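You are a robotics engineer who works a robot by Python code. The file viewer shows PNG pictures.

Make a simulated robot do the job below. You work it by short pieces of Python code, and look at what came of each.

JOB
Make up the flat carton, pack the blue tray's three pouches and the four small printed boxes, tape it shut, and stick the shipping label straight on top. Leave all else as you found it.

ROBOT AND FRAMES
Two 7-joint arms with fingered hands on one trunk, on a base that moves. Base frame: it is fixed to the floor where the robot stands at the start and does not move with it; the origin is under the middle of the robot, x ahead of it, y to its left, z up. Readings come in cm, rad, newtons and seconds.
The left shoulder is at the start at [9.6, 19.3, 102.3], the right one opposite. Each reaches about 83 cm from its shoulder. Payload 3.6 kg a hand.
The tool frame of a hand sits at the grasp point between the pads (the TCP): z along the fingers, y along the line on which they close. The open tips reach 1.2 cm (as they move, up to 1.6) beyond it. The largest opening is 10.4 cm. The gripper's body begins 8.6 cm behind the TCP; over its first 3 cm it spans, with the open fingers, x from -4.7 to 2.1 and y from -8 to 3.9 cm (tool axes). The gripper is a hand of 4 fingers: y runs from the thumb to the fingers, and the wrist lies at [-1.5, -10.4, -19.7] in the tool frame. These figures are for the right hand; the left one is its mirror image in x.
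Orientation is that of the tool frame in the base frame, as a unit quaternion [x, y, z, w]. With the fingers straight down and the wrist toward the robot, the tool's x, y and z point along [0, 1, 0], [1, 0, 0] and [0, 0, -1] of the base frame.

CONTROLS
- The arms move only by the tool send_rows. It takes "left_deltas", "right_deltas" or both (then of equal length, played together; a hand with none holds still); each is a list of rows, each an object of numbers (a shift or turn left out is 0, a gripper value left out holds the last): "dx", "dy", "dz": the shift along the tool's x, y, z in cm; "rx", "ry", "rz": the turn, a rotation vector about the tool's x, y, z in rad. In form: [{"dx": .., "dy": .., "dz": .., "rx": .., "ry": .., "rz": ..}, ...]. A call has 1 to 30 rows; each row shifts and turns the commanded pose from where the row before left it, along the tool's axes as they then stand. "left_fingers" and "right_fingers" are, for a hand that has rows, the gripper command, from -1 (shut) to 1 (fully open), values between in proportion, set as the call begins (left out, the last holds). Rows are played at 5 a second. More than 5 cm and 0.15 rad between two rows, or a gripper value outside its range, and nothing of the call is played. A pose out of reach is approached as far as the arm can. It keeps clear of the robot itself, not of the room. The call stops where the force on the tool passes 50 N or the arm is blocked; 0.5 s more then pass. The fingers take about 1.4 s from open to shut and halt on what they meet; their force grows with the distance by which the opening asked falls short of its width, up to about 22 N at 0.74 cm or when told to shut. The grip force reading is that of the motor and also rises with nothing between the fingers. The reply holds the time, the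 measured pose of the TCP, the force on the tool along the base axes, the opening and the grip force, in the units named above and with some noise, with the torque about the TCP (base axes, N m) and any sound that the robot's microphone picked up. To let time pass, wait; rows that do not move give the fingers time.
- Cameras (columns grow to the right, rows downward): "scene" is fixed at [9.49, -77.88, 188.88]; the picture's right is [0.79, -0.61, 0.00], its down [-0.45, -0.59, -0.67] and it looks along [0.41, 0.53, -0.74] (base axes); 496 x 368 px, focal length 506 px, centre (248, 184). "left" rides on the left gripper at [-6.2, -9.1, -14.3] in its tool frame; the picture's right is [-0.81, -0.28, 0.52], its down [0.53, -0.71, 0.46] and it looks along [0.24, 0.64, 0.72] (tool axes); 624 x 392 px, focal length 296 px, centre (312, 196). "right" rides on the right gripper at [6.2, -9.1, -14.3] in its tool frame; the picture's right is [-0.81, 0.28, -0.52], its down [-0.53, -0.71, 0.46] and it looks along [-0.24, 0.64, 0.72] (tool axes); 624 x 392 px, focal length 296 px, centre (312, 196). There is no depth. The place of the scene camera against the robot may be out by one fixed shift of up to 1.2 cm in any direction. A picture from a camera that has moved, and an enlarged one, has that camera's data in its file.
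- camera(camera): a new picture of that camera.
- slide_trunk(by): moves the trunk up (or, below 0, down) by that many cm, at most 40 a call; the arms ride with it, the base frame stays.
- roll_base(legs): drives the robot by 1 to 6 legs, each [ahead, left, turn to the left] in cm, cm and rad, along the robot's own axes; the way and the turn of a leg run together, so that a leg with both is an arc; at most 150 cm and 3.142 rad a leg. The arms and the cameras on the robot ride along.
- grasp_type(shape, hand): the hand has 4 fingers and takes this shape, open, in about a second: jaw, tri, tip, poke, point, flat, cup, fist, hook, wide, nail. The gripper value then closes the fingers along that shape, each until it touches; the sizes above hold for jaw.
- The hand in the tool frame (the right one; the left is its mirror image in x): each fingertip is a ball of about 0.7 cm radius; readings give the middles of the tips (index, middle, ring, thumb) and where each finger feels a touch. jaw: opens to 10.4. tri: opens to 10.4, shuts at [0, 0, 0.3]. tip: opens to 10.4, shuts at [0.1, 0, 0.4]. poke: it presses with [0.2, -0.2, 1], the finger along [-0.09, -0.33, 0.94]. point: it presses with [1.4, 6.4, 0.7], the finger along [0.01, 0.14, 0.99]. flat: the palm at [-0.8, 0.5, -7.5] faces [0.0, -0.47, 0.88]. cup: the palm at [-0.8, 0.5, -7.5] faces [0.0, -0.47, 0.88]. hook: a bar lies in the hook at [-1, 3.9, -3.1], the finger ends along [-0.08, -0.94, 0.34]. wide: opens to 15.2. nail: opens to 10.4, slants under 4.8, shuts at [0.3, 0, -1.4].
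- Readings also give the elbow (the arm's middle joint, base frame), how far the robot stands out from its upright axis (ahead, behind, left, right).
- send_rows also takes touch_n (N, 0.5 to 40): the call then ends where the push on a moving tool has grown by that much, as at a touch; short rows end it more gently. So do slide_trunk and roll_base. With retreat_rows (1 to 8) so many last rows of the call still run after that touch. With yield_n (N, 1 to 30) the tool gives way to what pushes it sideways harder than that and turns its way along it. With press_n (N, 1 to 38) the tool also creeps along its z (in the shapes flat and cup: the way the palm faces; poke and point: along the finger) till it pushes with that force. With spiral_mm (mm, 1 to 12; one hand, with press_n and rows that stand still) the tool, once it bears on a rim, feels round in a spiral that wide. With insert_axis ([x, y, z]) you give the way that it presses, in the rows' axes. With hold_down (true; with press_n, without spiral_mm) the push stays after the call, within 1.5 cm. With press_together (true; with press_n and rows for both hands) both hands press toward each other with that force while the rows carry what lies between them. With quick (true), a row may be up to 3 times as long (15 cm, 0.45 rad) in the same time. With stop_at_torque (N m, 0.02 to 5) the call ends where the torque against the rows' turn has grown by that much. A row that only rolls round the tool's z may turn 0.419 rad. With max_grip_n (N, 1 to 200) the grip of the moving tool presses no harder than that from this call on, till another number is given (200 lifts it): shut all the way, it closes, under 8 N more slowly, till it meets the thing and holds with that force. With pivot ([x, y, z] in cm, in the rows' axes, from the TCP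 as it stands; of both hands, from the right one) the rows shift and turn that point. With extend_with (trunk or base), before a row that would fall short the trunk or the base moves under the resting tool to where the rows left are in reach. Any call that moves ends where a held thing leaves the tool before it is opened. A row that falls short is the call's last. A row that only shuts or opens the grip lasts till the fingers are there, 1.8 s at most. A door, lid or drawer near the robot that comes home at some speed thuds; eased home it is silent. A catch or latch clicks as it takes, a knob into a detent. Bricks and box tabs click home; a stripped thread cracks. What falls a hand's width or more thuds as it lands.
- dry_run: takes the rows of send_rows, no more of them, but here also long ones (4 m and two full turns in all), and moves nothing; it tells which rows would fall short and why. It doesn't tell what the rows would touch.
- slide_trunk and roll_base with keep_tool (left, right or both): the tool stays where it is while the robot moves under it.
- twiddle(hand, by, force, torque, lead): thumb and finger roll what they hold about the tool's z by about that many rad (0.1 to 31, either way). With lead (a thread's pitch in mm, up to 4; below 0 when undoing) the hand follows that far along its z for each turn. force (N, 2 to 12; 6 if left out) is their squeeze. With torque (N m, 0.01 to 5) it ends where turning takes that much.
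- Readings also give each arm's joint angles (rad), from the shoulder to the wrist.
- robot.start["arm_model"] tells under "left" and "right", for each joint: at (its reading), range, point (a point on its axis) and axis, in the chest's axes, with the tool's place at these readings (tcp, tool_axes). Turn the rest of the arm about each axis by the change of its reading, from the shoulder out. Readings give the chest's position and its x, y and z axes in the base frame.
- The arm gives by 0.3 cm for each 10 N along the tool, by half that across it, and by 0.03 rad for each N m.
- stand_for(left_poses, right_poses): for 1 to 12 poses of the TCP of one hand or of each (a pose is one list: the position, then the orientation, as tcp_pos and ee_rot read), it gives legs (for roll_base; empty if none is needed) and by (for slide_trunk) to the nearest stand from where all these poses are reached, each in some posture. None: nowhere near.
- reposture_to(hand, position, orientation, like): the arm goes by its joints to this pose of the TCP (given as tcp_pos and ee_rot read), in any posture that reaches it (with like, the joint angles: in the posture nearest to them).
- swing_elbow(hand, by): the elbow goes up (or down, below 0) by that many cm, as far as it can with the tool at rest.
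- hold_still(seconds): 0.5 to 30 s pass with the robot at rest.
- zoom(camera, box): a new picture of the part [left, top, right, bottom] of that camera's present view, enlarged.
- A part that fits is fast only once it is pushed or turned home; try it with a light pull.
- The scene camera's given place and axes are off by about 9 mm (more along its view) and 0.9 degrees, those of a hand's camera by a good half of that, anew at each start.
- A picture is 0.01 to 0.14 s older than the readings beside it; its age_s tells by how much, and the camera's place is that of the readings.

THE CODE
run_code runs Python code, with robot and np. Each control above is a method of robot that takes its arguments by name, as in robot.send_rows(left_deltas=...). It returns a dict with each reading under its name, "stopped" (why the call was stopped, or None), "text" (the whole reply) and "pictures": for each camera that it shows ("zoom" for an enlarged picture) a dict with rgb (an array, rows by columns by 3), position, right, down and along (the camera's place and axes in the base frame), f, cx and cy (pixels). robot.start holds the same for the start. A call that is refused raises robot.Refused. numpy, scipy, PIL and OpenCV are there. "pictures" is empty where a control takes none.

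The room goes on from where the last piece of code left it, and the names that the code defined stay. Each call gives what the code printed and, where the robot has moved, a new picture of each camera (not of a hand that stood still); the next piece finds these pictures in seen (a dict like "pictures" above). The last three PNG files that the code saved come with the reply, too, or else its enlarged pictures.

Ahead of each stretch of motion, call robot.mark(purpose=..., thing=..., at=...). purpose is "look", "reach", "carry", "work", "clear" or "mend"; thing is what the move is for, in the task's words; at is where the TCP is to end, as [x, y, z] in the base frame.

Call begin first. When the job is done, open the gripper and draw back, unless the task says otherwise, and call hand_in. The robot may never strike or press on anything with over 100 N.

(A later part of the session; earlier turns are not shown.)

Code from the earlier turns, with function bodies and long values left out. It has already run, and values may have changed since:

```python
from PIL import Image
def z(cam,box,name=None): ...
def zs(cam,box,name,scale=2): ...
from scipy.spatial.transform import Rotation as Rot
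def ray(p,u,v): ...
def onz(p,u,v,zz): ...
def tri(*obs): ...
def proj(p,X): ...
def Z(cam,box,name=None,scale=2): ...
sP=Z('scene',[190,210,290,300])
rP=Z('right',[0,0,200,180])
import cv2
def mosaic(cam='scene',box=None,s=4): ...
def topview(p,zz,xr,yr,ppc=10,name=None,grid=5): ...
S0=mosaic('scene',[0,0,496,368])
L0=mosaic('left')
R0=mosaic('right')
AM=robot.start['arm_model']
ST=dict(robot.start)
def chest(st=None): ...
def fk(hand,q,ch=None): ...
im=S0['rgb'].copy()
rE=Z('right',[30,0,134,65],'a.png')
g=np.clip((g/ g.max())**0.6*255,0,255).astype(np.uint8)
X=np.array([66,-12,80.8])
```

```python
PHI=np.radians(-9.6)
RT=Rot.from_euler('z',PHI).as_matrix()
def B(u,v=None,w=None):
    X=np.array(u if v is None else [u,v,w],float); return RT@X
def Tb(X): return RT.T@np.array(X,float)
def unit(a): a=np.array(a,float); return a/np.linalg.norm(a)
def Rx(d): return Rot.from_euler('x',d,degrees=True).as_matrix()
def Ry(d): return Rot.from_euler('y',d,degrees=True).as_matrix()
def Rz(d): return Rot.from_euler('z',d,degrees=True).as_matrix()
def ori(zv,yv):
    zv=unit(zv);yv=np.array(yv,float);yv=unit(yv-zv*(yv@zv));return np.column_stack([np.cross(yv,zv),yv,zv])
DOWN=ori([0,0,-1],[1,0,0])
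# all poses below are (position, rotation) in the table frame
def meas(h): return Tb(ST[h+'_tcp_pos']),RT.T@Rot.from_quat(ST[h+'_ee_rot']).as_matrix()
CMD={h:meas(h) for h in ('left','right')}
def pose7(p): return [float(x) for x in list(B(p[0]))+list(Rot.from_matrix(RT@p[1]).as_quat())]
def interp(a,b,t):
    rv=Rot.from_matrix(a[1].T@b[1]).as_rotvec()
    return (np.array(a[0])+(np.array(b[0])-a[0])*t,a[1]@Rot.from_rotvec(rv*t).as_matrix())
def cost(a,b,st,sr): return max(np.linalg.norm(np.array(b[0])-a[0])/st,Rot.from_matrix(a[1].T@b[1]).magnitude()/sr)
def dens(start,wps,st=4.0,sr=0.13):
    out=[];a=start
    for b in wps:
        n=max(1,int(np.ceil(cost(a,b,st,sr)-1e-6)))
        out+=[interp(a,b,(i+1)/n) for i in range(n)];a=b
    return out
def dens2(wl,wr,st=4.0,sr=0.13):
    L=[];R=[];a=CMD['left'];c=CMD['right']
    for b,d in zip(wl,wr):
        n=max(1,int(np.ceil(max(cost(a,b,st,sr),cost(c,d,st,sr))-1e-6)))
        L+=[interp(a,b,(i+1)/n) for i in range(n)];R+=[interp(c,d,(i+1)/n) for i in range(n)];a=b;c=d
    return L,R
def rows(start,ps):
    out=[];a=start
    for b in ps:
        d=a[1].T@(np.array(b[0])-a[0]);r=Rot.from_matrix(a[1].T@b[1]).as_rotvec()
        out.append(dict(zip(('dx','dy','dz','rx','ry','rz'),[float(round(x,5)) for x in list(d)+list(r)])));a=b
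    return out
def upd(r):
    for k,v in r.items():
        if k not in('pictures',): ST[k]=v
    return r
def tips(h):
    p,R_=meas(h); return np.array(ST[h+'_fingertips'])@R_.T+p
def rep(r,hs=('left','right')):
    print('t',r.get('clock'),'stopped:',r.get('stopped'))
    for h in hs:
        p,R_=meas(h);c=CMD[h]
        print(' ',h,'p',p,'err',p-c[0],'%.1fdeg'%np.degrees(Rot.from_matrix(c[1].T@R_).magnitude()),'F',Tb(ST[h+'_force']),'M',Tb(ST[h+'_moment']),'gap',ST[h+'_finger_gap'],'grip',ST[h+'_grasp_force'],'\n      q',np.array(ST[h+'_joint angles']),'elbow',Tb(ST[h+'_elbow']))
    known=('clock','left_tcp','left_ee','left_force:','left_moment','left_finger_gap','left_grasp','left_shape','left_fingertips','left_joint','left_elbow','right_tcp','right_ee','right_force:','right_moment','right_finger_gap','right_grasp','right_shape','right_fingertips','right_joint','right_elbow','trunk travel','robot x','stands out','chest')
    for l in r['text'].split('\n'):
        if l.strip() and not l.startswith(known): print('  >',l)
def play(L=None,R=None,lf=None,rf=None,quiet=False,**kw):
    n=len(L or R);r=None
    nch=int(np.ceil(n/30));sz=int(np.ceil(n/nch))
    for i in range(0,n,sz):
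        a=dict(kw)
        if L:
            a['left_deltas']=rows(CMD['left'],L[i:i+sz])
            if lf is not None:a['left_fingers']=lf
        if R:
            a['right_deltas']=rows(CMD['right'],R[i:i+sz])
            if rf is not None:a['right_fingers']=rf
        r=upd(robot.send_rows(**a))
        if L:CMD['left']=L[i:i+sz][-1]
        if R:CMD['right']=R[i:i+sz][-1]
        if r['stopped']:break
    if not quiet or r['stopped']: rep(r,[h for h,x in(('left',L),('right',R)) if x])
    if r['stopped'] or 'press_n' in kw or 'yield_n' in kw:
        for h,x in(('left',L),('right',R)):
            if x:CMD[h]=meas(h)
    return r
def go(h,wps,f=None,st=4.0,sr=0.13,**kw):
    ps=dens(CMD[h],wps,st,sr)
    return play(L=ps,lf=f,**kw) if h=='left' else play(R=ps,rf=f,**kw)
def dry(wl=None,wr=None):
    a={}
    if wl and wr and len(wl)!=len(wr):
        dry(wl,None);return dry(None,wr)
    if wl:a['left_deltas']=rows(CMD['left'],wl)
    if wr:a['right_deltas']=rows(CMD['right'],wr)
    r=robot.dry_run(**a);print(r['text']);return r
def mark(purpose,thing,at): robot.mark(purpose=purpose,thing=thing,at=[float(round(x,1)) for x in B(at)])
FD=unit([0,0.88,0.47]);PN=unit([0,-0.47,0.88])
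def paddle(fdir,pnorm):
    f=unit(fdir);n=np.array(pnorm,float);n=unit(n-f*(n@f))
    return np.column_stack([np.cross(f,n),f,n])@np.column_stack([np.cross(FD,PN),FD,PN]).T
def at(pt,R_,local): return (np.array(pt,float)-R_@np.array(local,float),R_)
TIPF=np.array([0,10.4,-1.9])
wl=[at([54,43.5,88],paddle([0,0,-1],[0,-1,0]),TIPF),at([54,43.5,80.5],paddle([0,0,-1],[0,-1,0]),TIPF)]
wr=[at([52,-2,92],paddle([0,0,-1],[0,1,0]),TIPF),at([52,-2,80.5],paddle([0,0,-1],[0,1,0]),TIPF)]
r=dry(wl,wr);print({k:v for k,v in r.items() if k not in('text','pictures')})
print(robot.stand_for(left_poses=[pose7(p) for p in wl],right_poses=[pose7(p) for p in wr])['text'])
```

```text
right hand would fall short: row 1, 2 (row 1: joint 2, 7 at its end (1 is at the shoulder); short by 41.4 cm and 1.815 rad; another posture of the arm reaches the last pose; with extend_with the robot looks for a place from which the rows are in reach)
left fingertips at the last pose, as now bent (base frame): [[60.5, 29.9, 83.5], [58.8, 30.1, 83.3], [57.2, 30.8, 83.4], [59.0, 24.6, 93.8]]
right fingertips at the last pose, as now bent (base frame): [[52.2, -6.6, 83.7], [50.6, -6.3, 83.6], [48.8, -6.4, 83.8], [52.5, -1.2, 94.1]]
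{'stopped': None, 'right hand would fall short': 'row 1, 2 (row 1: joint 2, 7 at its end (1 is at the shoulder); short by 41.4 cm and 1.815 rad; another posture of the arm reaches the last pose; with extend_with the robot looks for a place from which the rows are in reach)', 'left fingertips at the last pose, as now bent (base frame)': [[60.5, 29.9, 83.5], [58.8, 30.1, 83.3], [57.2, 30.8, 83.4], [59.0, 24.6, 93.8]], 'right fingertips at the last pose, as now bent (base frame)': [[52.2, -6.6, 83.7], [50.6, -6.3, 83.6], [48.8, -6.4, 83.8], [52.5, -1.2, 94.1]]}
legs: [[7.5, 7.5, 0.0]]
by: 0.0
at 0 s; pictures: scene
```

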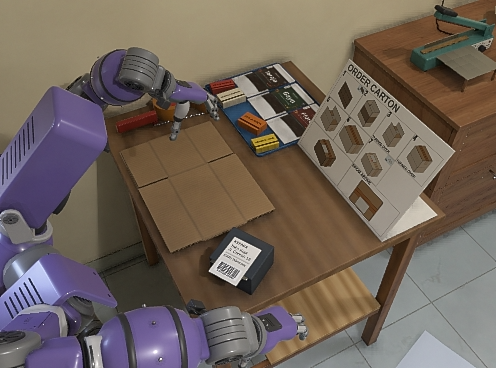

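```python
def rod(a,t):
    K=np.array([[0,-a[2],a[1]],[a[2],0,-a[0]],[-a[1],a[0],0]]);return np.eye(3)+np.sin(t)*K+(1-np.cos(t))*K@K
MOD={}
for h in AM:
    m=AM[h];MOD[h]=dict(p=np.array(m['point']),a=np.array([unit(a) for a in m['axis']]),at=np.array(m['at']),rng=np.array(m['range']),tcp=np.array(m['tcp']),R=Rot.from_matrix(np.array(m['tool_axes']).T).as_matrix())
def chestT(st=None):
    cp,cR=chest(st);return Tb(cp),RT.T@cR
def fkT(h,q,ch=None):
    m=MOD[h];cp,cR=ch or chestT();Rc=cR.copy();t=cp.copy();pts=np.zeros((7,3));axs=np.zeros((7,3))
    for i in range(7):
        p=m['p'][i];pts[i]=Rc@p+t;axs[i]=Rc@m['a'][i]
        Ri=rod(m['a'][i],q[i]-m['at'][i]);t=Rc@(p-Ri@p)+t;Rc=Rc@Ri
    return Rc@m['tcp']+t,Rc@m['R'],pts,axs
def logR(R_):
    c=np.clip((np.trace(R_)-1)/2,-1,1);a=np.arccos(c);v=np.array([R_[2,1]-R_[1,2],R_[0,2]-R_[2,0],R_[1,0]-R_[0,1]])
    if a<1e-6:return v/2
    if a>3.1:return Rot.from_matrix(R_).as_rotvec()
    return v*a/(2*np.sin(a))
def ik(h,pose,q0,ch=None,it=60,center=0.0):
    ch=ch or chestT();q=np.array(q0,float);rg=MOD[h]['rng'];mid=rg.mean(1);hw=(rg[:,1]-rg[:,0])/2
    for k in range(it):
        P,R_,pts,axs=fkT(h,q,ch);e=np.r_[(pose[0]-P)/20,logR(pose[1]@R_.T)]
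        if np.linalg.norm(e)<1e-3 and (center==0 or k>8):break
        J=np.vstack([np.cross(axs,P-pts).T/20,axs.T])
        free=np.ones(7)
        for _ in range(3):
            Jf=J*free;Ji=Jf.T@np.linalg.inv(Jf@Jf.T+1e-3*np.eye(6));dq=Ji@e
            if center and k<=8:
                x=(q-mid)/hw;dq+=free*((np.eye(7)-Ji@Jf)@(-center*x**5))
            bad=((q<=rg[:,0]+1e-6)&(dq<0))|((q>=rg[:,1]-1e-6)&(dq>0))
            if not bad.any():break
            free[bad]=0
        s=np.abs(dq).max()
        if s>0.4:dq*=0.4/s
        q=np.clip(q+dq,rg[:,0],rg[:,1])
    return q,np.linalg.norm(e),pts
def margin(h,q): rg=MOD[h]['rng'];return float(np.min(np.minimum(q-rg[:,0],rg[:,1]-q)))
def postures(h,pose,ch=None,n=60,show=True):
    rs=np.random.RandomState(0);rg=MOD[h]['rng'];out=[]
    for i in range(n):
        q,e,pts=ik(h,pose,rs.uniform(rg[:,0],rg[:,1]),ch,it=50)
        if e<5e-3 and all(np.abs(q-o[0]).max()>0.3 for o in out):out.append((q,pts))
    out.sort(key=lambda o:(np.sign(o[0][5]),o[1][3][2]))
    if show:
        for q,pts in out:print('  ',q,'m %.2f'%margin(h,q),'elbow',pts[3],'wrist',pts[5])
    return out
def track(h,wps,q0=None,ch=None,start=None,center=0.3,every=True):
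    q=np.array(ST[h+'_joint angles'] if q0 is None else q0,float);a=start or (CMD[h] if q0 is None else fkT(h,q,ch)[:2])
    for b in wps:
        worst=0;mm=9
        for p in dens(a,[b],4,0.13):
            q,e,pts=ik(h,p,q,ch,center=center);worst=max(worst,e);mm=min(mm,margin(h,q))
        a=b
        if every:print('  ',h,q,'err %.3f m %.2f'%(worst,mm),'elbow',pts[3],'wrist',pts[5])
    return q
print(chestT())
print('L paddle');postures('left',wl[1]);print('R paddle');postures('right',wr[1])
print('L down');postures('left',(np.array([54,43.5,81]),DOWN));print('R down');postures('right',(np.array([54,-2,81]),DOWN));
```

```text
(array([  7.83,   1.26, 103.52]), array([[ 0.79, -0.17,  0.59],
       [ 0.13,  0.99,  0.1 ],
       [-0.6 ,  0.  ,  0.8 ]]))
L paddle
   [-1.14  2.31  2.19  1.05  1.66 -1.88  1.67] m 0.01 elbow [25.   45.39 99.18] wrist [ 52.5   49.4  107.29]
   [-0.98  2.26  1.85  1.05  1.86 -1.75  1.64] m 0.18 elbow [ 24.21  46.16 102.09] wrist [ 52.5   49.4  107.28]
   [ 2.46  0.88 -1.85  1.05  2.19 -1.57  1.55] m 0.43 elbow [ 23.75  46.08 106.87] wrist [ 52.5   49.4  107.28]
   [ 2.46 -0.1   1.85  1.06 -1.7  -1.85  0.52] m 0.15 elbow [ 36.39  25.41 109.12] wrist [ 52.49  49.39 107.29]
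   [ 2.72  0.77 -2.42  1.06  2.57 -1.42  1.39] m 0.14 elbow [ 24.39  44.18 111.87] wrist [ 52.49  49.4  107.29]
   [-0.4   2.4   0.65  1.05  2.62 -1.4   1.37] m 0.17 elbow [ 24.58  43.78 112.47] wrist [ 52.5   49.4  107.28]
   [ 1.93  0.78 -0.78  1.05 -1.6   1.95 -1.47] m 0.05 elbow [25.59 44.7  97.72] wrist [ 52.5   49.39 107.28]
   [ 2.08  0.86 -1.13  1.06 -1.37  1.81 -1.48] m 0.19 elbow [ 24.53  45.88 100.69] wrist [ 52.5   49.39 107.28]
   [ 2.3   0.89 -1.56  1.05 -1.13  1.66 -1.53] m 0.34 elbow [ 23.86  46.32 104.35] wrist [ 52.5   49.4  107.28]
   [ 2.32 -0.12  1.58  1.06  1.69  2.01 -2.63] m 0.00 elbow [ 37.05  24.96 105.55] wrist [ 52.48  49.39 107.29]
   [ 2.47  0.88 -1.89  1.06 -0.94  1.56 -1.59] m 0.44 elbow [ 23.74  46.02 107.17] wrist [ 52.49  49.4  107.29]
   [ 2.74  0.75 -2.48  1.05 -0.53  1.41 -1.77] m 0.09 elbow [ 24.54  43.86 112.36] wrist [ 52.5   49.4  107.28]
   [-0.37  2.43  0.56  1.05 -0.45  1.38 -1.81] m 0.14 elbow [ 24.85  43.22 113.21] wrist [ 52.5   49.4  107.28]
R paddle
   [ 1.57  0.43 -0.49  1.91  1.29 -2.    2.8 ] m 0.01 elbow [ 38.88 -24.93  86.95] wrist [ 50.49  -7.9  107.29]
   [-1.13  2.36  1.99  1.91  1.65 -1.46  2.85] m 0.02 elbow [ 39.45 -33.23  98.64] wrist [ 50.5   -7.9  107.28]
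   [-0.75  2.31  1.51  1.91  1.85 -1.18  2.8 ] m 0.21 elbow [ 38.74 -34.34 106.18] wrist [ 50.5   -7.9  107.28]
   [ 2.62  0.79 -1.93  1.91  1.99 -1.02  2.73] m 0.27 elbow [ 37.97 -33.75 110.92] wrist [ 50.5   -7.9  107.28]
   [-0.45  2.37  1.12  1.91  2.04 -0.97  2.7 ] m 0.20 elbow [ 37.7  -33.39 112.27] wrist [ 50.5   -7.9  107.28]
   [-0.18  2.53  0.74  1.91  2.37 -0.74  2.48] m 0.04 elbow [ 35.99 -30.07 118.97] wrist [ 50.5   -7.9  107.28]
   [ 1.57  0.43 -0.49  1.91 -1.85  2.   -0.34] m 0.01 elbow [ 38.89 -24.99  87.  ] wrist [ 50.5   -7.9  107.29]
   [ 1.75  0.64 -0.79  1.91 -1.65  1.72 -0.29] m 0.29 elbow [ 39.49 -30.2   92.45] wrist [ 50.5   -7.9  107.28]
   [ 1.97  0.77 -1.1   1.91 -1.51  1.5  -0.29] m 0.51 elbow [ 39.48 -32.95  97.8 ] wrist [ 50.49  -7.9  107.28]
   [ 2.43  0.82 -1.69  1.91 -1.27  1.15 -0.36] m 0.53 elbow [ 38.61 -34.3  107.08] wrist [ 50.5   -7.9  107.28]
   [-0.58  2.34  1.29  1.91 -1.19  1.06 -0.39] m 0.23 elbow [ 38.2  -34.01 109.63] wrist [ 50.5   -7.9  107.29]
   [-0.2   2.51  0.77  1.91 -0.81  0.76 -0.64] m 0.06 elbow [ 36.17 -30.5  118.37] wrist [ 50.5   -7.9  107.29]
L down
   [ 1.45  0.04  0.56  1.67  0.03 -1.88 -0.68] m 0.12 elbow [29.65 27.18 82.64] wrist [ 43.55  45.   100.72]
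   [ 1.61 -0.16  0.82  1.67 -0.29 -1.85 -0.96] m 0.16 elbow [33.12 22.12 86.37] wrist [ 43.54  45.   100.72]
   [ 1.35  0.89 -0.33  1.67  0.97 -1.41  0.14] m 0.59 elbow [17.28 46.45 88.66] wrist [ 43.55  45.   100.72]
   [ 1.56  1.09 -0.75  1.67  1.14 -1.2   0.26] m 0.81 elbow [15.65 49.3  94.32] wrist [ 43.55  45.   100.72]
   [ 1.94 -0.35  1.27  1.67 -0.69 -1.66 -1.31] m 0.05 elbow [36.5  17.53 94.93] wrist [ 43.55  45.   100.72]
   [-1.15  1.94  1.81  1.67  1.29 -0.99  0.35] m 0.00 elbow [15.14 50.46 99.92] wrist [ 43.55  45.   100.72]
   [ 2.61  1.16 -2.15  1.67  1.46 -0.74  0.42] m 0.35 elbow [ 15.67  50.08 106.63] wrist [ 43.55  45.   100.72]
   [-0.41  2.02  0.83  1.67  1.51 -0.67  0.42] m 0.54 elbow [ 16.01  49.68 108.29] wrist [ 43.55  45.   100.72]
   [-0.13  2.27  0.3   1.67  1.83 -0.36  0.36] m 0.29 elbow [ 18.56  46.23 115.27] wrist [ 43.55  45.   100.72]
   [-0.08  2.52  0.01  1.67  2.8  -0.14 -0.4 ] m 0.04 elbow [ 21.88  41.45 119.58] wrist [ 43.55  45.   100.72]
   [ 1.29  0.51  0.1   1.67 -2.53  1.71  2.98] m 0.02 elbow [22.04 38.77 82.38] wrist [ 43.55  45.   100.72]
   [ 1.61 -0.16  0.81  1.67  2.86  1.85  2.19] m 0.00 elbow [33.05 22.22 86.27] wrist [ 43.55  45.   100.72]
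   [ 1.35  0.9  -0.34  1.67 -2.17  1.41 -3.  ] m 0.00 elbow [17.22 46.54 88.78] wrist [ 43.55  45.   100.72]
   [ 1.88 -0.33  1.19  1.67  2.51  1.7   1.88] m 0.07 elbow [36.13 17.99 93.41] wrist [ 43.53  45.   100.72]
   [ 2.09  1.2  -1.47  1.67 -1.83  0.95 -2.78] m 0.22 elbow [ 15.13  50.52 100.99] wrist [ 43.54  45.   100.72]
   [-0.86  1.94  1.43  1.67 -1.78  0.88 -2.76] m 0.24 elbow [ 15.22  50.52 102.88] wrist [ 43.55  45.   100.72]
   [ 2.26 -0.38  1.68  1.67  2.19  1.42  1.61] m 0.02 elbow [ 37.3   16.86 103.34] wrist [ 43.55  45.   100.72]
   [ 2.53  1.17 -2.04  1.67 -1.71  0.78 -2.73] m 0.27 elbow [ 15.51  50.26 105.6 ] wrist [ 43.55  45.   100.72]
   [ 2.88  1.03 -2.55  1.67 -1.54  0.56 -2.72] m 0.01 elbow [ 16.79  48.67 111.11] wrist [ 43.55  45.   100.72]
   [-0.09  2.41  0.13  1.67 -0.97  0.22 -3.  ] m 0.00 elbow [ 20.32  43.72 117.94] wrist [ 43.55  45.   100.72]
   [-0.08  2.48  0.05  1.67 -0.63  0.17  3.  ] m 0.00 elbow [ 21.29  42.31 119.03] wrist [ 43.55  45.   100.72]
   [2.88 0.02 2.57 1.67 1.64 0.68 1.31] m 0.00 elbow [ 31.39  26.95 119.81] wrist [ 43.55  45.   100.72]
   [-0.08  2.57 -0.03  1.67  0.01  0.14  2.43] m 0.00 elbow [ 22.47  40.58 120.06] wrist [ 43.55  45.01 100.72]
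R down
   [ 1.1  -0.4  -0.06  2.14 -0.54 -1.92 -0.08] m 0.01 elbow [25.75 -2.87 77.89] wrist [ 43.55  -3.5  100.72]
   [ 1.47  0.49 -0.75  2.14  0.45 -1.97  1.04] m 0.04 elbow [ 36.8  -26.61  84.62] wrist [ 43.55  -3.51 100.72]
   [-1.15  2.4   1.77  2.14  0.81 -1.66  1.47] m 0.00 elbow [ 39.92 -32.03  97.36] wrist [ 43.55  -3.5  100.72]
   [ 2.63  0.65 -2.11  2.14  1.02 -1.23  1.8 ] m 0.33 elbow [ 39.75 -30.02 111.7 ] wrist [ 43.55  -3.5  100.72]
   [-0.38  2.57  0.87  2.14  1.06 -1.11  1.87] m 0.00 elbow [ 39.14 -28.32 114.99] wrist [ 43.55  -3.51 100.73]
   [ 1.43  0.46 -0.7   2.14 -2.74  1.99 -2.16] m 0.01 elbow [ 36.34 -25.69  83.57] wrist [ 43.55  -3.5  100.72]
   [ 1.79  0.69 -1.14  2.14 -2.43  1.78 -1.79] m 0.23 elbow [ 39.22 -31.01  92.81] wrist [ 43.55  -3.5  100.72]
   [-1.01  2.39  1.61  2.14 -2.28  1.58 -1.6 ] m 0.14 elbow [ 40.17 -32.25 100.34] wrist [ 43.55  -3.5  100.72]
   [ 2.22  0.75 -1.63  2.14 -2.25  1.52 -1.55] m 0.37 elbow [ 40.26 -32.23 102.24] wrist [ 43.55  -3.5  100.72]
   [ 2.8   0.55 -2.32  2.14 -2.07  1.07 -1.24] m 0.17 elbow [ 38.88 -27.59 116.1 ] wrist [ 43.55  -3.5  100.73]
at 0 s; pictures: none, as the robot has not moved
```

```python
def onT(p,u,v,zz): return Tb(onz(p,u,v,zz))
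print('skirting foot',onT(S0,420,1085,0),onT(S0,580,1022,0),'top',onT(S0,340,1058,8),onT(S0,560,968,8))
print('leg NL foot',onT(S0,605,1063,0),'leg FR foot',onT(S0,1475,1383,0))
print('table corners',[onT(S0,*x,79.6) for x in [(1163,243),(1781,858),(420,475),(735,1225),(440,603)]])
print('card',[onT(S0,*x,79.6) for x in [(1190,577),(1525,965),(1750,860)]])
for nm,ps in [('pouch far',[(np.array([96,53,82]),DOWN)]),('pouch mid',[(np.array([96,40,82]),DOWN)]),('box',[(np.array([82,53,82]),DOWN)]),('high',[(np.array([60,20,135]),DOWN)]),('very far',[(np.array([110,20,82]),DOWN)])]:
    print(nm,robot.stand_for(left_poses=[pose7(p) for p in ps])['text'].replace('\n',' '))
    dry(ps)
def topT(p,zz,xr,yr,ppc=10,name=None,grid=5):
    q=dict(p)
    for k in('position','right','down','along'):q[k]=Tb(p[k])
    return topview(q,zz,xr,yr,ppc,name,grid)
topT(S0,80.7,(32,92),(-25,65),14,'a.png');
```

```text
skirting foot [23.17 59.94  0.  ] [41.44 59.59 -0.  ] top [16.67 61.39  8.  ] [41.14 61.6   8.  ]
leg NL foot [42.01 53.19  0.  ] leg FR foot [104.2  -21.28  -0.  ]
table corners [array([111.88,  60.07,  79.6 ]), array([111.56, -23.13,  79.6 ]), array([40.41, 60.23, 79.6 ]), array([ 36.57, -15.33,  79.6 ]), array([37.24, 44.73, 79.6 ])]
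card [array([90.24, 20.07, 79.6 ]), array([ 90.25, -22.13,  79.6 ]), array([109.54, -22.27,  79.6 ])]
pouch far legs: [[37.5, 7.5, 0.0], [0.0, 0.0, -0.262]] by: 10.0
left hand would fall short: row 1 (row 1: the arm is stretched; short by 33.2 cm and 0.087 rad; no clear posture reaches the last pose from here; it does with the base 30.0 cm ahead and 0.0 to the left and the trunk moved by -15.0; with extend_with the robot looks for a place from which the rows are in reach)
left fingertips at the last pose, as now bent (base frame): [[109.2, 34.8, 81.8], [109.6, 36.5, 81.7], [110.0, 38.1, 82.1], [97.8, 37.4, 81.9]]
pouch mid legs: [[30.0, 7.5, 0.0], [0.0, 0.0, -0.262]] by: 0.0
left hand would fall short: row 1 (row 1: the arm is stretched; short by 28.1 cm and 0.087 rad; no clear posture reaches the last pose from here; it does with the base 30.0 cm ahead and 0.0 to the left; with extend_with the robot looks for a place from which the rows are in reach)
left fingertips at the last pose, as now bent (base frame): [[107.0, 22.0, 81.8], [107.4, 23.7, 81.7], [107.8, 25.3, 82.1], [95.6, 24.5, 81.9]]
box legs: [[22.5, 15.0, 0.0]] by: 0.0
left hand would fall short: row 1 (row 1: the arm is stretched; short by 18.4 cm and 0.052 rad; no clear posture reaches the last pose from here; it does with the base 20.0 cm ahead and 0.0 to the left; with extend_with the robot looks for a place from which the rows are in reach)
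left fingertips at the last pose, as now bent (base frame): [[95.4, 37.1, 81.8], [95.8, 38.8, 81.7], [96.2, 40.5, 82.1], [84.0, 39.7, 81.8]]
high legs: [[15.0, 0.0, 0.0]] by: 20.0
left hand would fall short: row 1 (row 1: joint 1 at its end (1 is at the shoulder); short by 8.9 cm and 0.07 rad; the last pose is in reach with the trunk moved by 15.0 cm; with extend_with the robot looks for a place from which the rows are in reach)
left fingertips at the last pose, as now bent (base frame): [[68.1, 8.3, 134.7], [68.4, 9.9, 134.6], [68.8, 11.6, 135.0], [56.6, 10.8, 134.8]]
very far legs: [[30.0, 7.5, 0.0], [0.0, 0.0, -0.524]] by: 0.0
left hand would fall short: row 1 (row 1: the arm is stretched; short by 39.9 cm and 0.105 rad; no clear posture reaches the last pose from here; it does with the base 45.0 cm ahead and 0.0 to the left; with extend_with the robot looks for a place from which the rows are in reach)
left fingertips at the last pose, as now bent (base frame): [[117.5, 0.0, 81.8], [117.9, 1.6, 81.7], [118.3, 3.3, 82.1], [106.1, 2.5, 81.9]]
at 0 s; pictures: scene, a.png
```

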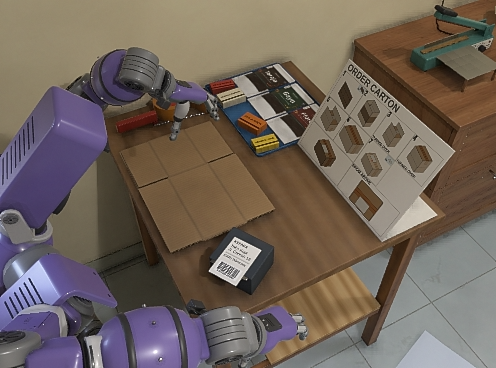

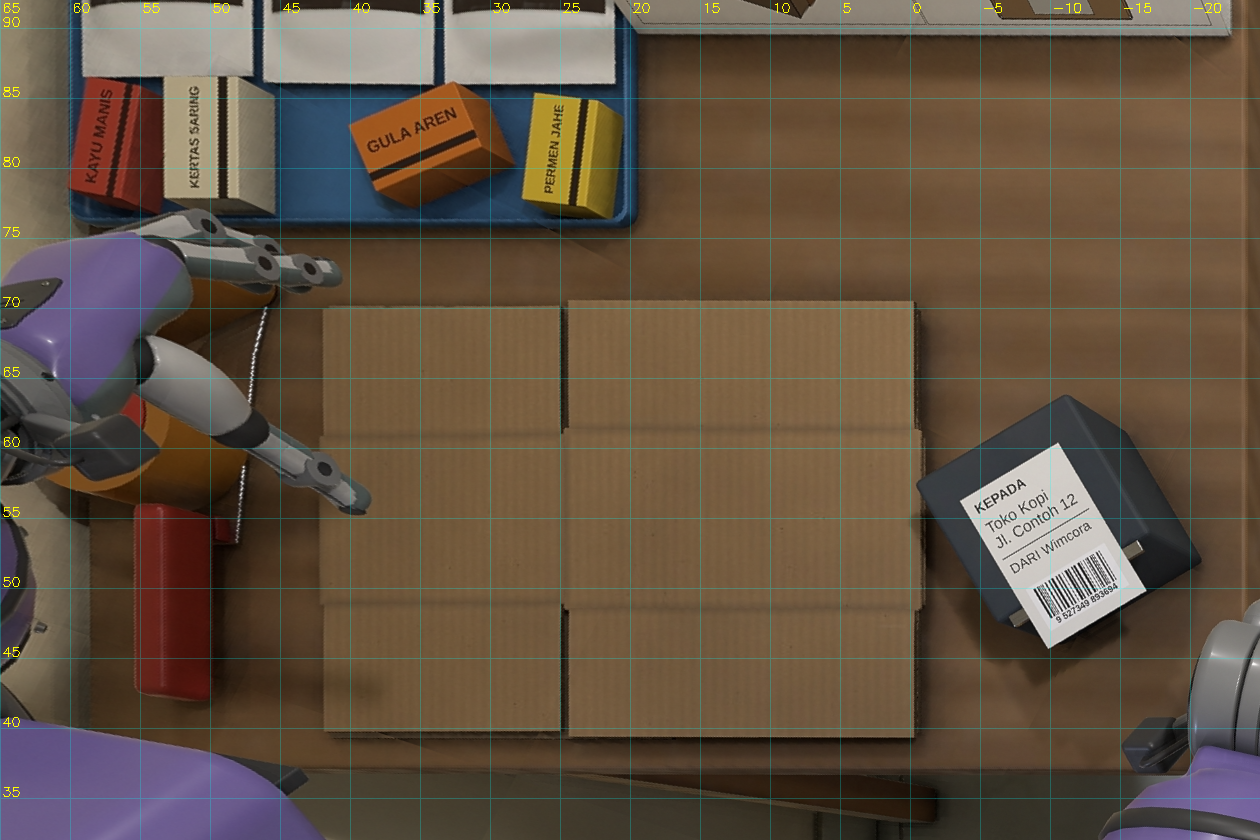

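```python
mark('reach','flat carton',[53,43.5,90])
r=upd(robot.slide_trunk(by=15,keep_tool='both'));rep(r)
print(chestT(),ST['trunk travel left (down, up)'],ST['stands out'],ST['robot x, y, heading'])
CMD={h:meas(h) for h in CMD}
for zz in (20,25,30):print(zz,onT(S0,1520,1232,zz),onT(S0,1085,1458,zz))
```

```text
t 2.9 stopped: None
  left p [ 53.8   11.65 109.22] err [ 0.04  0.19 -0.03] 0.0deg F [ 0.33 -0.15  0.4 ] M [-0.05 -0.01 -0.03] gap 10.39 grip 0.2 
      q [ 2.04  0.41 -1.14  1.78  0.99 -1.8   1.17] elbow [ 31.34  34.9  117.03]
  right p [ 44.56 -39.89  99.6 ] err [-0.06 -0.03  0.04] 0.0deg F [0.08 0.72 0.  ] M [-0.01  0.01  0.01] gap 10.37 grip 0.1 
      q [ 0.71  2.35 -0.82  2.09 -0.64  0.23  2.7 ] elbow [ 11.72 -41.57 137.21]
(array([  5.3 ,   0.9 , 117.55]), array([[ 0.87, -0.17,  0.47],
       [ 0.15,  0.99,  0.08],
       [-0.47,  0.  ,  0.88]])) [-40.0, 13.6] [62.6, 26.0, 36.0, 55.6] [-0.22, -0.18, 0.008]
20 [108.08 -17.13  20.  ] [ 62.09 -16.89  20.  ]
25 [105.54 -18.85  25.  ] [ 60.91 -18.62  25.  ]
30 [103.   -20.57  30.  ] [ 59.74 -20.35  30.  ]
at 3 s; pictures: scene
```

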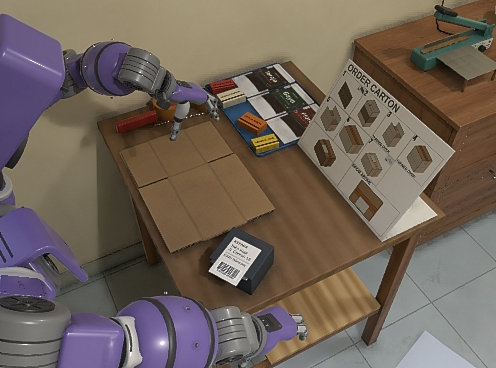

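```python
c0=chestT();ch1=(c0[0]+Tb([10,0,0]),c0[1])
def best(h,pose,ch,n=40):
    o=postures(h,pose,ch,n,show=False);s=''
    for sg in(-1,1):
        c=[(margin(h,q),q,p) for q,p in o if np.sign(q[5])==sg and q[1]<1.7 and p[3][2]>89 and p[3][1]<53 and q[2]<0.3]
        if c:
            m,q,p=max(c,key=lambda x:x[0]);s+='\n     %s m%.2f el%s'%(q,m,p[3].round(0))
        else:s+='\n     none'
    return s
FWD=ori([1,0,0],[0,0,1])
tests={'paddle0':at([52,-2,80.5],paddle([0,0,-1],[0,1,0]),TIPF),'paddle1':at([54,3,95],paddle([0,-0.4,-1],[0,1,0]),TIPF),
'paddle fwd':at([58,-2,90],paddle([1,0,-0.5],[0,1,0]),TIPF),'flapgrip':(np.array([43,12,97.]),ori([1,0,-0.3],[0,0,1])),'down hi':(np.array([64,12,108.]),DOWN),
'down yaw90':(np.array([56,0,108.]),ori([0,0,-1],[0,1,0])),'palm down':at([58,12,102],paddle([0.5,1,-0.3],[0,0,-1]),TIPF),'label':(np.array([47,-13,88.]),ori([0.86,0.5,0],[0,0,1])),'tape':(np.array([56,0,118.]),FWD)}
for k,p in tests.items():print(k,best('right',p,ch1))
```

```text
paddle0 
     [ 1.05  0.69 -0.69  2.19  1.14 -1.61  2.79] m0.21 el[ 38. -32.  96.]
     [ 2.08  0.9  -1.93  2.19 -1.71  0.85 -0.12] m0.33 el[ 45. -35. 116.]
paddle1 
     none
     [ 2.39  0.41 -1.78  1.87 -1.3   1.37  0.  ] m0.57 el[ 50. -21. 126.]
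paddle fwd 
     none
     none
flapgrip 
     none
     [-0.21 -0.22 -0.85  2.06  0.51  0.77 -1.32] m0.18 el[  1. -10.  92.]
down hi 
     [ 2.04  0.26 -1.18  1.69  0.9  -1.89  1.35] m0.11 el[ 51. -16. 117.]
     [ 2.43  0.31 -1.67  1.69 -1.87  1.53 -1.59] m0.48 el[ 49. -18. 127.]
down yaw90 
     [ 1.69  0.7  -0.68  1.91  1.69 -1.64 -0.27] m0.36 el[ 47. -30. 110.]
     [ 2.27  0.92 -1.47  1.91 -1.12  1.18  2.74] m0.27 el[ 44. -35. 121.]
palm down 
     [ 1.11  0.71 -0.51  2.34  1.07 -1.36  0.15] m0.18 el[ 39. -32.  98.]
     [ 2.42  1.01 -2.05  2.34 -2.09  0.53 -2.45] m0.18 el[ 42. -38. 122.]
label 
     [ 0.51  1.09 -1.3   1.83 -2.15 -1.61  2.6 ] m0.40 el[ 26. -42. 100.]
     [-0.12  0.71 -0.32  1.83  0.5   1.21 -0.12] m0.68 el[ 12. -37.  95.]
tape 
     none
     none
at 3 s; pictures: none, as the robot has not moved
```

```python
r=upd(robot.roll_base(legs=[[7,0,0]]));rep(r)
print(chestT(),ST['stands out'],ST['robot x, y, heading'])
for h in('left','right'):
    r=upd(robot.grasp_type(shape='flat',hand=h));print(ST[h+'_fingertips'],ST[h+'_finger_gap'])
CMD={h:meas(h) for h in CMD}
PR=paddle([0,0,-1],[0,1,0]);PL=paddle([0,0,-1],[0,-1,0])
TIPR=np.mean(ST['right_fingertips'][:3],0);TIPL=np.mean(ST['left_fingertips'][:3],0)
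print('tips in paddle frame',(np.array(ST['right_fingertips'])-TIPR)@PR.T,(np.array(ST['left_fingertips'])-TIPL)@PL.T)
tR=at([53,-2.5,92],PR,TIPR)
qR,e,pts=ik('right',tR,[1.9,0.85,-1.5,2.0,-1.5,1.2,-0.2]);print(qR,e,pts[3])
q0=np.array(ST['right_joint angles'])
for t in np.linspace(0,1,9):
    P,R_,pts,_=fkT('right',q0+(qR-q0)*t);print(P+R_@TIPR,'wrist',pts[5],'elbow',pts[3])
track('left',[at([54,43,95],PL,TIPL),at([54,44,80.5],PL,TIPL)])
```

```text
t 4.2 stopped: None
  left p [ 60.63  12.66 109.16] err [ 6.83  1.01 -0.06] 0.0deg F [ 0.48  0.18 -0.2 ] M [-0.02  0.03 -0.02] gap 10.39 grip 0.1 
      q [ 2.04  0.41 -1.14  1.78  0.99 -1.8   1.17] elbow [ 38.29  36.3  116.96]
  right p [ 51.5  -38.65  99.65] err [6.94 1.23 0.05] 0.0deg F [-0.4   0.54 -1.  ] M [ 0.01 -0.03 -0.01] gap 10.37 grip 0.0 
      q [ 0.71  2.35 -0.82  2.09 -0.64  0.23  2.7 ] elbow [ 18.36 -40.08 137.12]
(array([ 12.16,   2.11, 117.6 ]), array([[ 0.87, -0.17,  0.47],
       [ 0.15,  0.99,  0.08],
       [-0.47,  0.  ,  0.88]])) [62.6, 26.0, 36.0, 55.6] [7.21, 0.23, -0.001]
[[-1.11, 9.18, -1.79], [1.11, 10.46, -1.54], [3.23, 9.21, -1.88], [-4.72, 5.23, -4.54]] 0.0
[[1.15, 9.11, -1.8], [-1.05, 10.42, -1.54], [-3.19, 9.43, -2.02], [4.73, 5.25, -4.47]] 0.0
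tips in paddle frame [[ 2.18  0.24  0.49]
 [-0.02 -0.14 -0.79]
 [-2.16 -0.1   0.31]
 [ 5.76 -0.29  5.15]] [[ 2.16 -0.36  0.46]
 [ 0.02  0.14 -0.64]
 [-2.18  0.22  0.18]
 [ 5.18  0.25  5.01]]
[ 1.99  0.91 -1.43  2.04 -1.45  1.25 -0.29] 0.00016259717067265488 [ 41.9  -35.66 115.49]
[ 61.15 -37.98 101.46] wrist [ 41.46 -41.82 119.43] elbow [ 18.57 -40.29 137.11]
[ 59.02 -32.    98.17] wrist [ 41.58 -42.04 116.09] elbow [ 17.49 -43.9  132.04]
[ 56.45 -25.05  95.64] wrist [ 42.91 -40.63 112.96] elbow [ 18.01 -46.29 126.62]
[ 53.42 -18.34  93.83] wrist [ 45.15 -37.68 110.66] elbow [ 20.11 -47.41 121.47]
[ 50.43 -12.82  92.4 ] wrist [ 47.86 -33.38 109.63] elbow [ 23.58 -47.24 117.17]
[48.33 -8.91 91.15] wrist [ 50.46 -28.   110.04] elbow [ 28.04 -45.84 114.21]
[47.96 -6.4  90.25] wrist [ 52.39 -21.89 111.84] elbow [ 32.96 -43.33 112.9 ]
[49.67 -4.54 90.3 ] wrist [ 53.18 -15.39 114.71] elbow [ 37.78 -39.87 113.36]
[53.  -2.5 92. ] wrist [ 52.53  -8.85 118.18] elbow [ 41.9  -35.66 115.49]
   left [ 2.05  1.02 -1.4   1.31  1.95 -1.66  1.74] err 0.000 m 0.34 elbow [ 24.92  49.27 116.92] wrist [ 53.54  48.9  121.24]
   left [ 1.7   0.99 -1.31  1.23  1.84 -1.45  1.57] err 0.000 m 0.41 elbow [ 24.86  48.6  110.43] wrist [ 53.54  49.9  106.74]
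at 6 s; pictures: scene, right, left
```

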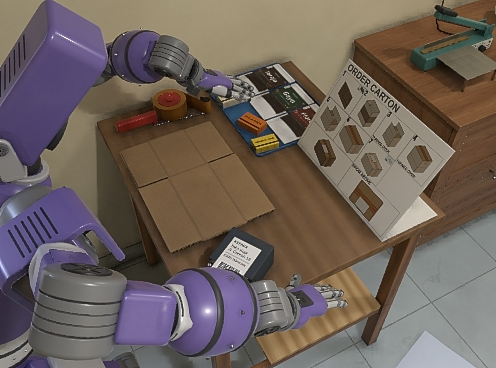

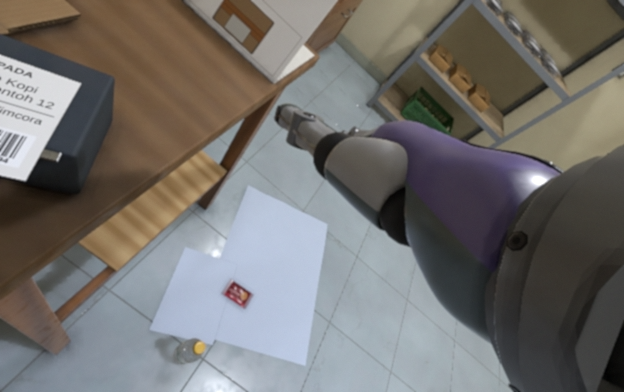

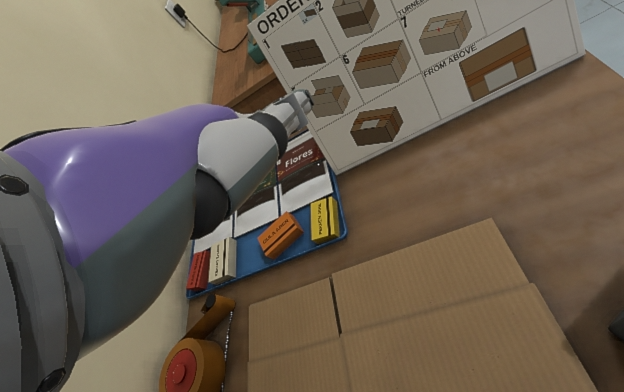

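```python
S1=mosaic('scene',[0,0,372,276]);L1=mosaic('left');R1=mosaic('right')
sG=Z('scene',[136,70,218,131],'a.png');lG=Z('left',[140,280,260,392],'b.png');sG2=Z('scene',[108,90,190,151],'c.png')
```

```text
at 6 s; pictures: a.png, b.png, c.png
```

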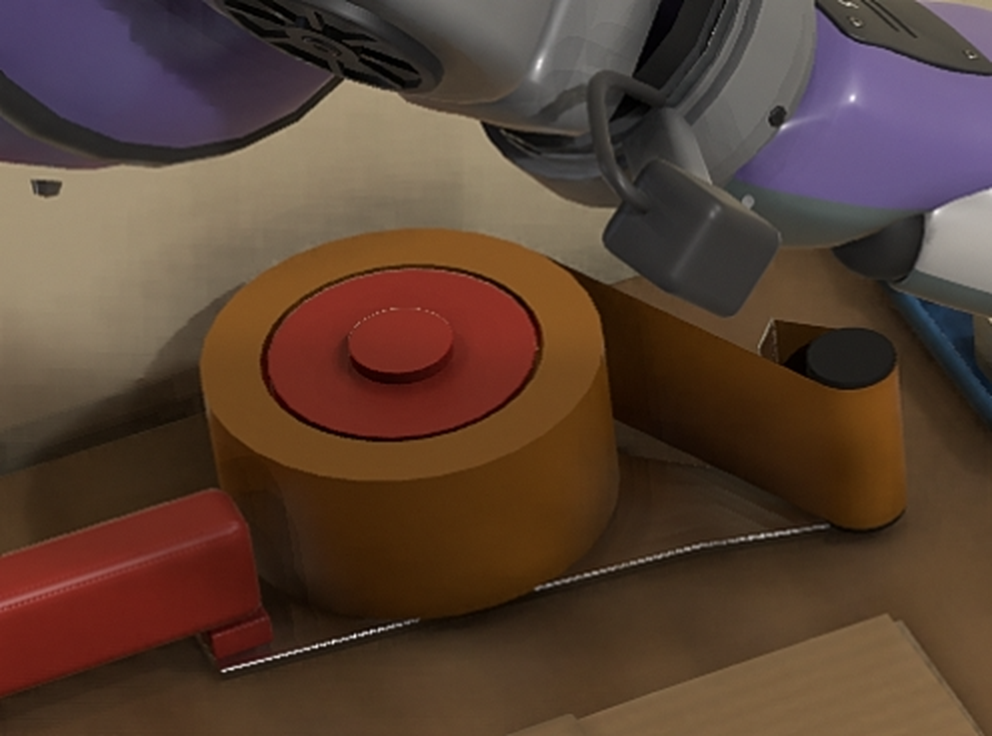

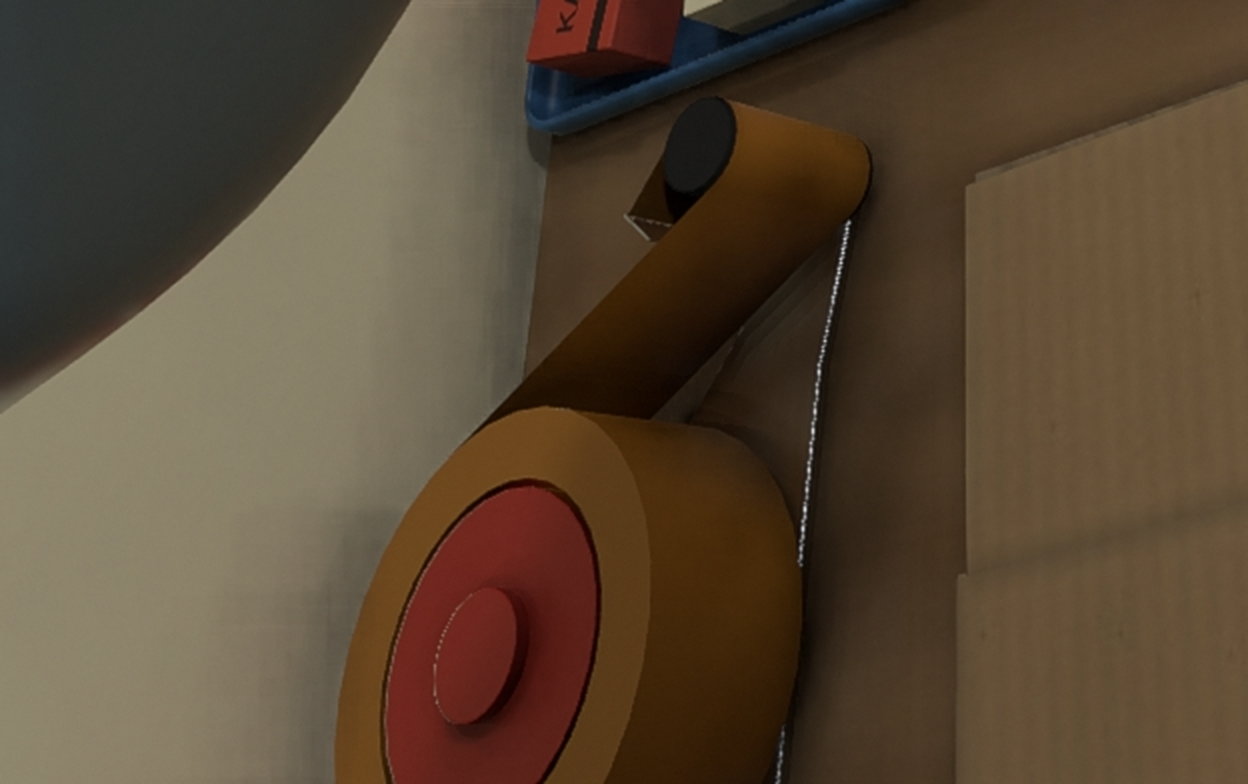

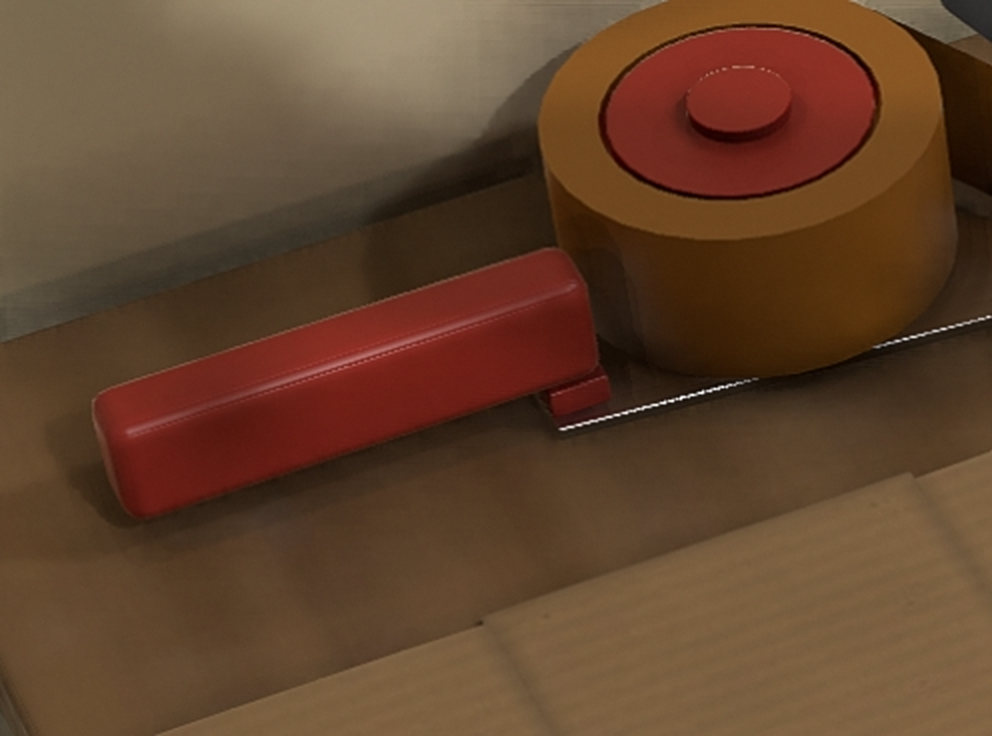

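```python
print('printer top corners',[onT(sP,*x,87.2) for x in[(445,140),(775,300),(590,565),(247,390)]])
def pad(h,pitch,lean):
    # fingers down, pitched forward; lean>0 puts the wrist to the left
    R0=paddle([0,0,-1],[0,1 if h=='right' else -1,0])
    return Rx(-lean)@Ry(-pitch)@R0
TR=np.mean(ST['right_fingertips'][1:3],0);TL=np.mean(ST['left_fingertips'][1:3],0)
for h,T_ in(('right',TR),('left',TL)):
    print((np.array(ST[h+'_fingertips'])-T_)@pad(h,24,0).T)
tR=at([53.5,-2.6,94],pad('right',24,0),TR)
qR,e,pts=ik('right',tR,qR);print(qR,e,pts[3])
for t in np.linspace(0,1,6):
    P,R_,pts,_=fkT('right',q0+(qR-q0)*t);print(P+R_@TR,'wrist',pts[5],'elbow',pts[3])
wl=[at([54.5,44.3,92],pad('left',24,0),TL)]
track('left',wl);dry(wl)
mark('reach','flat carton',wl[0][0])
go('left',wl)
mark('reach','flat carton',tR[0])
p7=pose7(tR)
r=upd(robot.reposture_to(hand='right',position=p7[:3],orientation=p7[3:],like=[float(x) for x in qR]));CMD['right']=tR;rep(r)
```

```text
printer top corners [array([55.37, -4.97, 87.2 ]), array([ 61.39, -14.91,  87.2 ]), array([ 52.21, -20.38,  87.2 ]), array([ 46.1 , -10.46,  87.2 ])]
[[ 2.69  0.37  2.  ]
 [ 1.2  -0.02 -0.07]
 [-1.2   0.02  0.07]
 [ 4.07 -0.17  7.71]]
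[[ 2.68 -0.53  1.95]
 [ 1.17 -0.04  0.08]
 [-1.17  0.04 -0.08]
 [ 3.59  0.07  7.34]]
[ 2.05  0.99 -1.48  2.39 -1.93  1.19 -0.03] 1.3625167991339881e-05 [ 40.34 -37.57 116.59]
[ 61.61 -39.   101.45] wrist [ 41.46 -41.82 119.43] elbow [ 18.57 -40.29 137.11]
[ 56.85 -26.62  96.13] wrist [ 41.32 -39.85 114.06] elbow [ 17.21 -45.35 129.12]
[ 50.58 -14.82  93.14] wrist [ 43.44 -34.1  110.87] elbow [ 19.9  -47.48 121.16]
[45.76 -8.   90.73] wrist [ 45.69 -25.95 111.11] elbow [ 25.92 -46.63 115.54]
[46.85 -5.38 89.7 ] wrist [ 46.   -17.02 114.22] elbow [ 33.49 -43.14 113.88]
[53.5 -2.6 94. ] wrist [ 43.32  -8.83 118.39] elbow [ 40.34 -37.57 116.59]
   left [ 1.66  1.32 -1.08  1.69  1.86 -1.21  1.6 ] err 0.000 m 0.38 elbow [ 15.55  52.2  113.82] wrist [ 44.3   50.02 116.44]
every row is in reach
left fingertips at the last pose, as now bent (base frame): [[63.5, 33.7, 93.9], [62.2, 34.4, 91.9], [59.9, 34.8, 91.8], [64.5, 34.0, 99.2]]
t 9.2 stopped: None
  left p [ 53.01  37.44 100.09] err [-0.19 -0.1  -0.05] 0.2deg F [-0.3  -0.05 -0.4 ] M [0.01 0.   0.01] gap 0.0 grip 0.0 
      q [ 1.27  1.23 -0.58  1.7   1.72 -1.35  1.64] elbow [ 16.    51.29 109.79]
  > left joints allow a turn about the tool's z of: [2.793, -1.396]
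t 13.0 stopped: None
  left p [ 53.02  37.43 100.09] err [-0.18 -0.12 -0.05] 0.3deg F [ 0.   -0.61  0.1 ] M [0.   0.   0.01] gap 0.0 grip 0.1 
      q [ 1.27  1.22 -0.58  1.7   1.72 -1.35  1.64] elbow [ 15.92  51.58 109.99]
  right p [ 52.05   3.65 102.07] err [-0.17  0.01 -0.02] 0.2deg F [-0.48  0.43 -0.4 ] M [-0.01 -0.03  0.03] gap 0.0 grip 0.0 
      q [ 1.97  0.99 -1.4   2.4  -1.94  1.23 -0.04] elbow [ 40.35 -37.46 115.24]
at 13 s; pictures: scene, right, left
```

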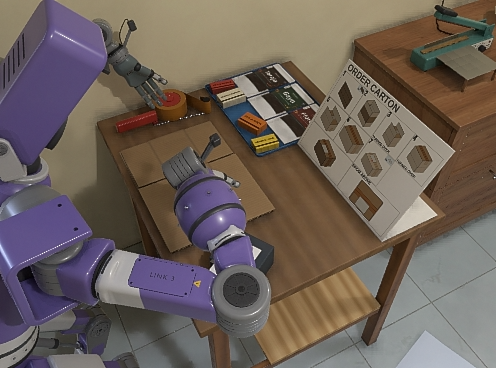

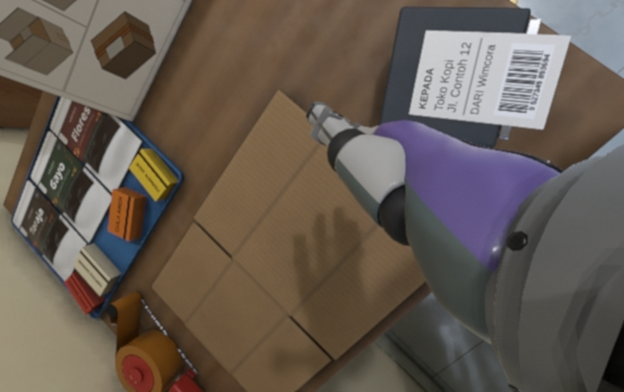

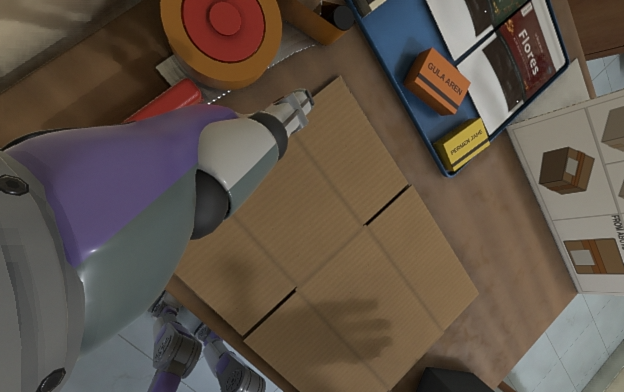

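```python
L2=mosaic('left');R2=mosaic('right')
def TT(p):
    q=dict(p)
    for k in('position','right','down','along'):q[k]=Tb(p[k])
    return q
VIEWS={'S':('scene',TT(S1)),'S0':('scene',TT(S0)),'L0':('left',TT(L0)),'L1':('left',TT(L1)),'L2':('left',TT(L2)),'R0':('right',TT(R0)),'R1':('right',TT(R1)),'R2':('right',TT(R2))}
def patch(p,X,half,ppc=16,e1=(1,0,0),e2=(0,1,0)):
    s=np.arange(-half,half+1e-6,1/ppc);a,b=np.meshgrid(s,s,indexing='ij')
    D=np.array(X)-a[...,None]*np.array(e1)-b[...,None]*np.array(e2)-p['position'];w=D@p['along']
    U=p['cx']+p['f']*(D@p['right'])/w;V=p['cy']+p['f']*(D@p['down'])/w
    H,W=p['rgb'].shape[:2];c=len(s)//2
    ok=w.min()>0 and 8<U[c,c]<W-8 and 8<V[c,c]<H-8
    return cv2.remap(p['rgb'],(U-.5).astype(np.float32),(V-.5).astype(np.float32),cv2.INTER_LINEAR,borderMode=cv2.BORDER_REPLICATE),ok
FE={'cFR':(70.5,-0.2,80.7),'cNR':(39.4,-0.3,80.7),'cFL':(70.4,42.4,80.1),'cNL':(40.2,42.5,80.1),'sFo':(70.4,24.6,80.7),'sFi':(61.2,24.7,80.7),'sNi':(48.8,24.7,80.7),'sNo':(39.6,24.7,80.7),
'lab1':tuple(onT(sP,453,221,87.3)),'lab2':tuple(onT(sP,671,330,87.3)),'lab3':tuple(onT(sP,466,622,87.3)),'lab4':tuple(onT(sP,238,498,87.3)),'labT':tuple(onT(sP,480,390,87.3)),
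'gula':tuple(onT(S0,1012,482,83.5)),'permen':tuple(onT(S0,1058,562,83)),'kertas':tuple(onT(S0,922,377,83.5)),'hub':tuple(onT(sG,401,340,85.5)),'gayo':tuple(onT(S0,1155,390,81.5)),'toraja':tuple(onT(S0,1085,308,81.5)),'flor':tuple(onT(S0,1222,465,81.5))}
sheet=[]
for vn,(cam,p) in VIEWS.items():
    row=[]
    for fn,X in FE.items():
        im,ok=patch(p,X,3,14)
        if not ok:im=im*0
        im=im.copy();cv2.drawMarker(im,(42,42),(0,255,0),0,8);cv2.putText(im,vn+' '+fn,(1,10),0,0.35,(255,255,0),1);row.append(np.pad(im,((1,1),(1,1),(0,0))))
    sheet.append(np.hstack(row))
Image.fromarray(np.vstack(sheet)).save('a.png')
```

```text
at 13 s; pictures: a.png
```

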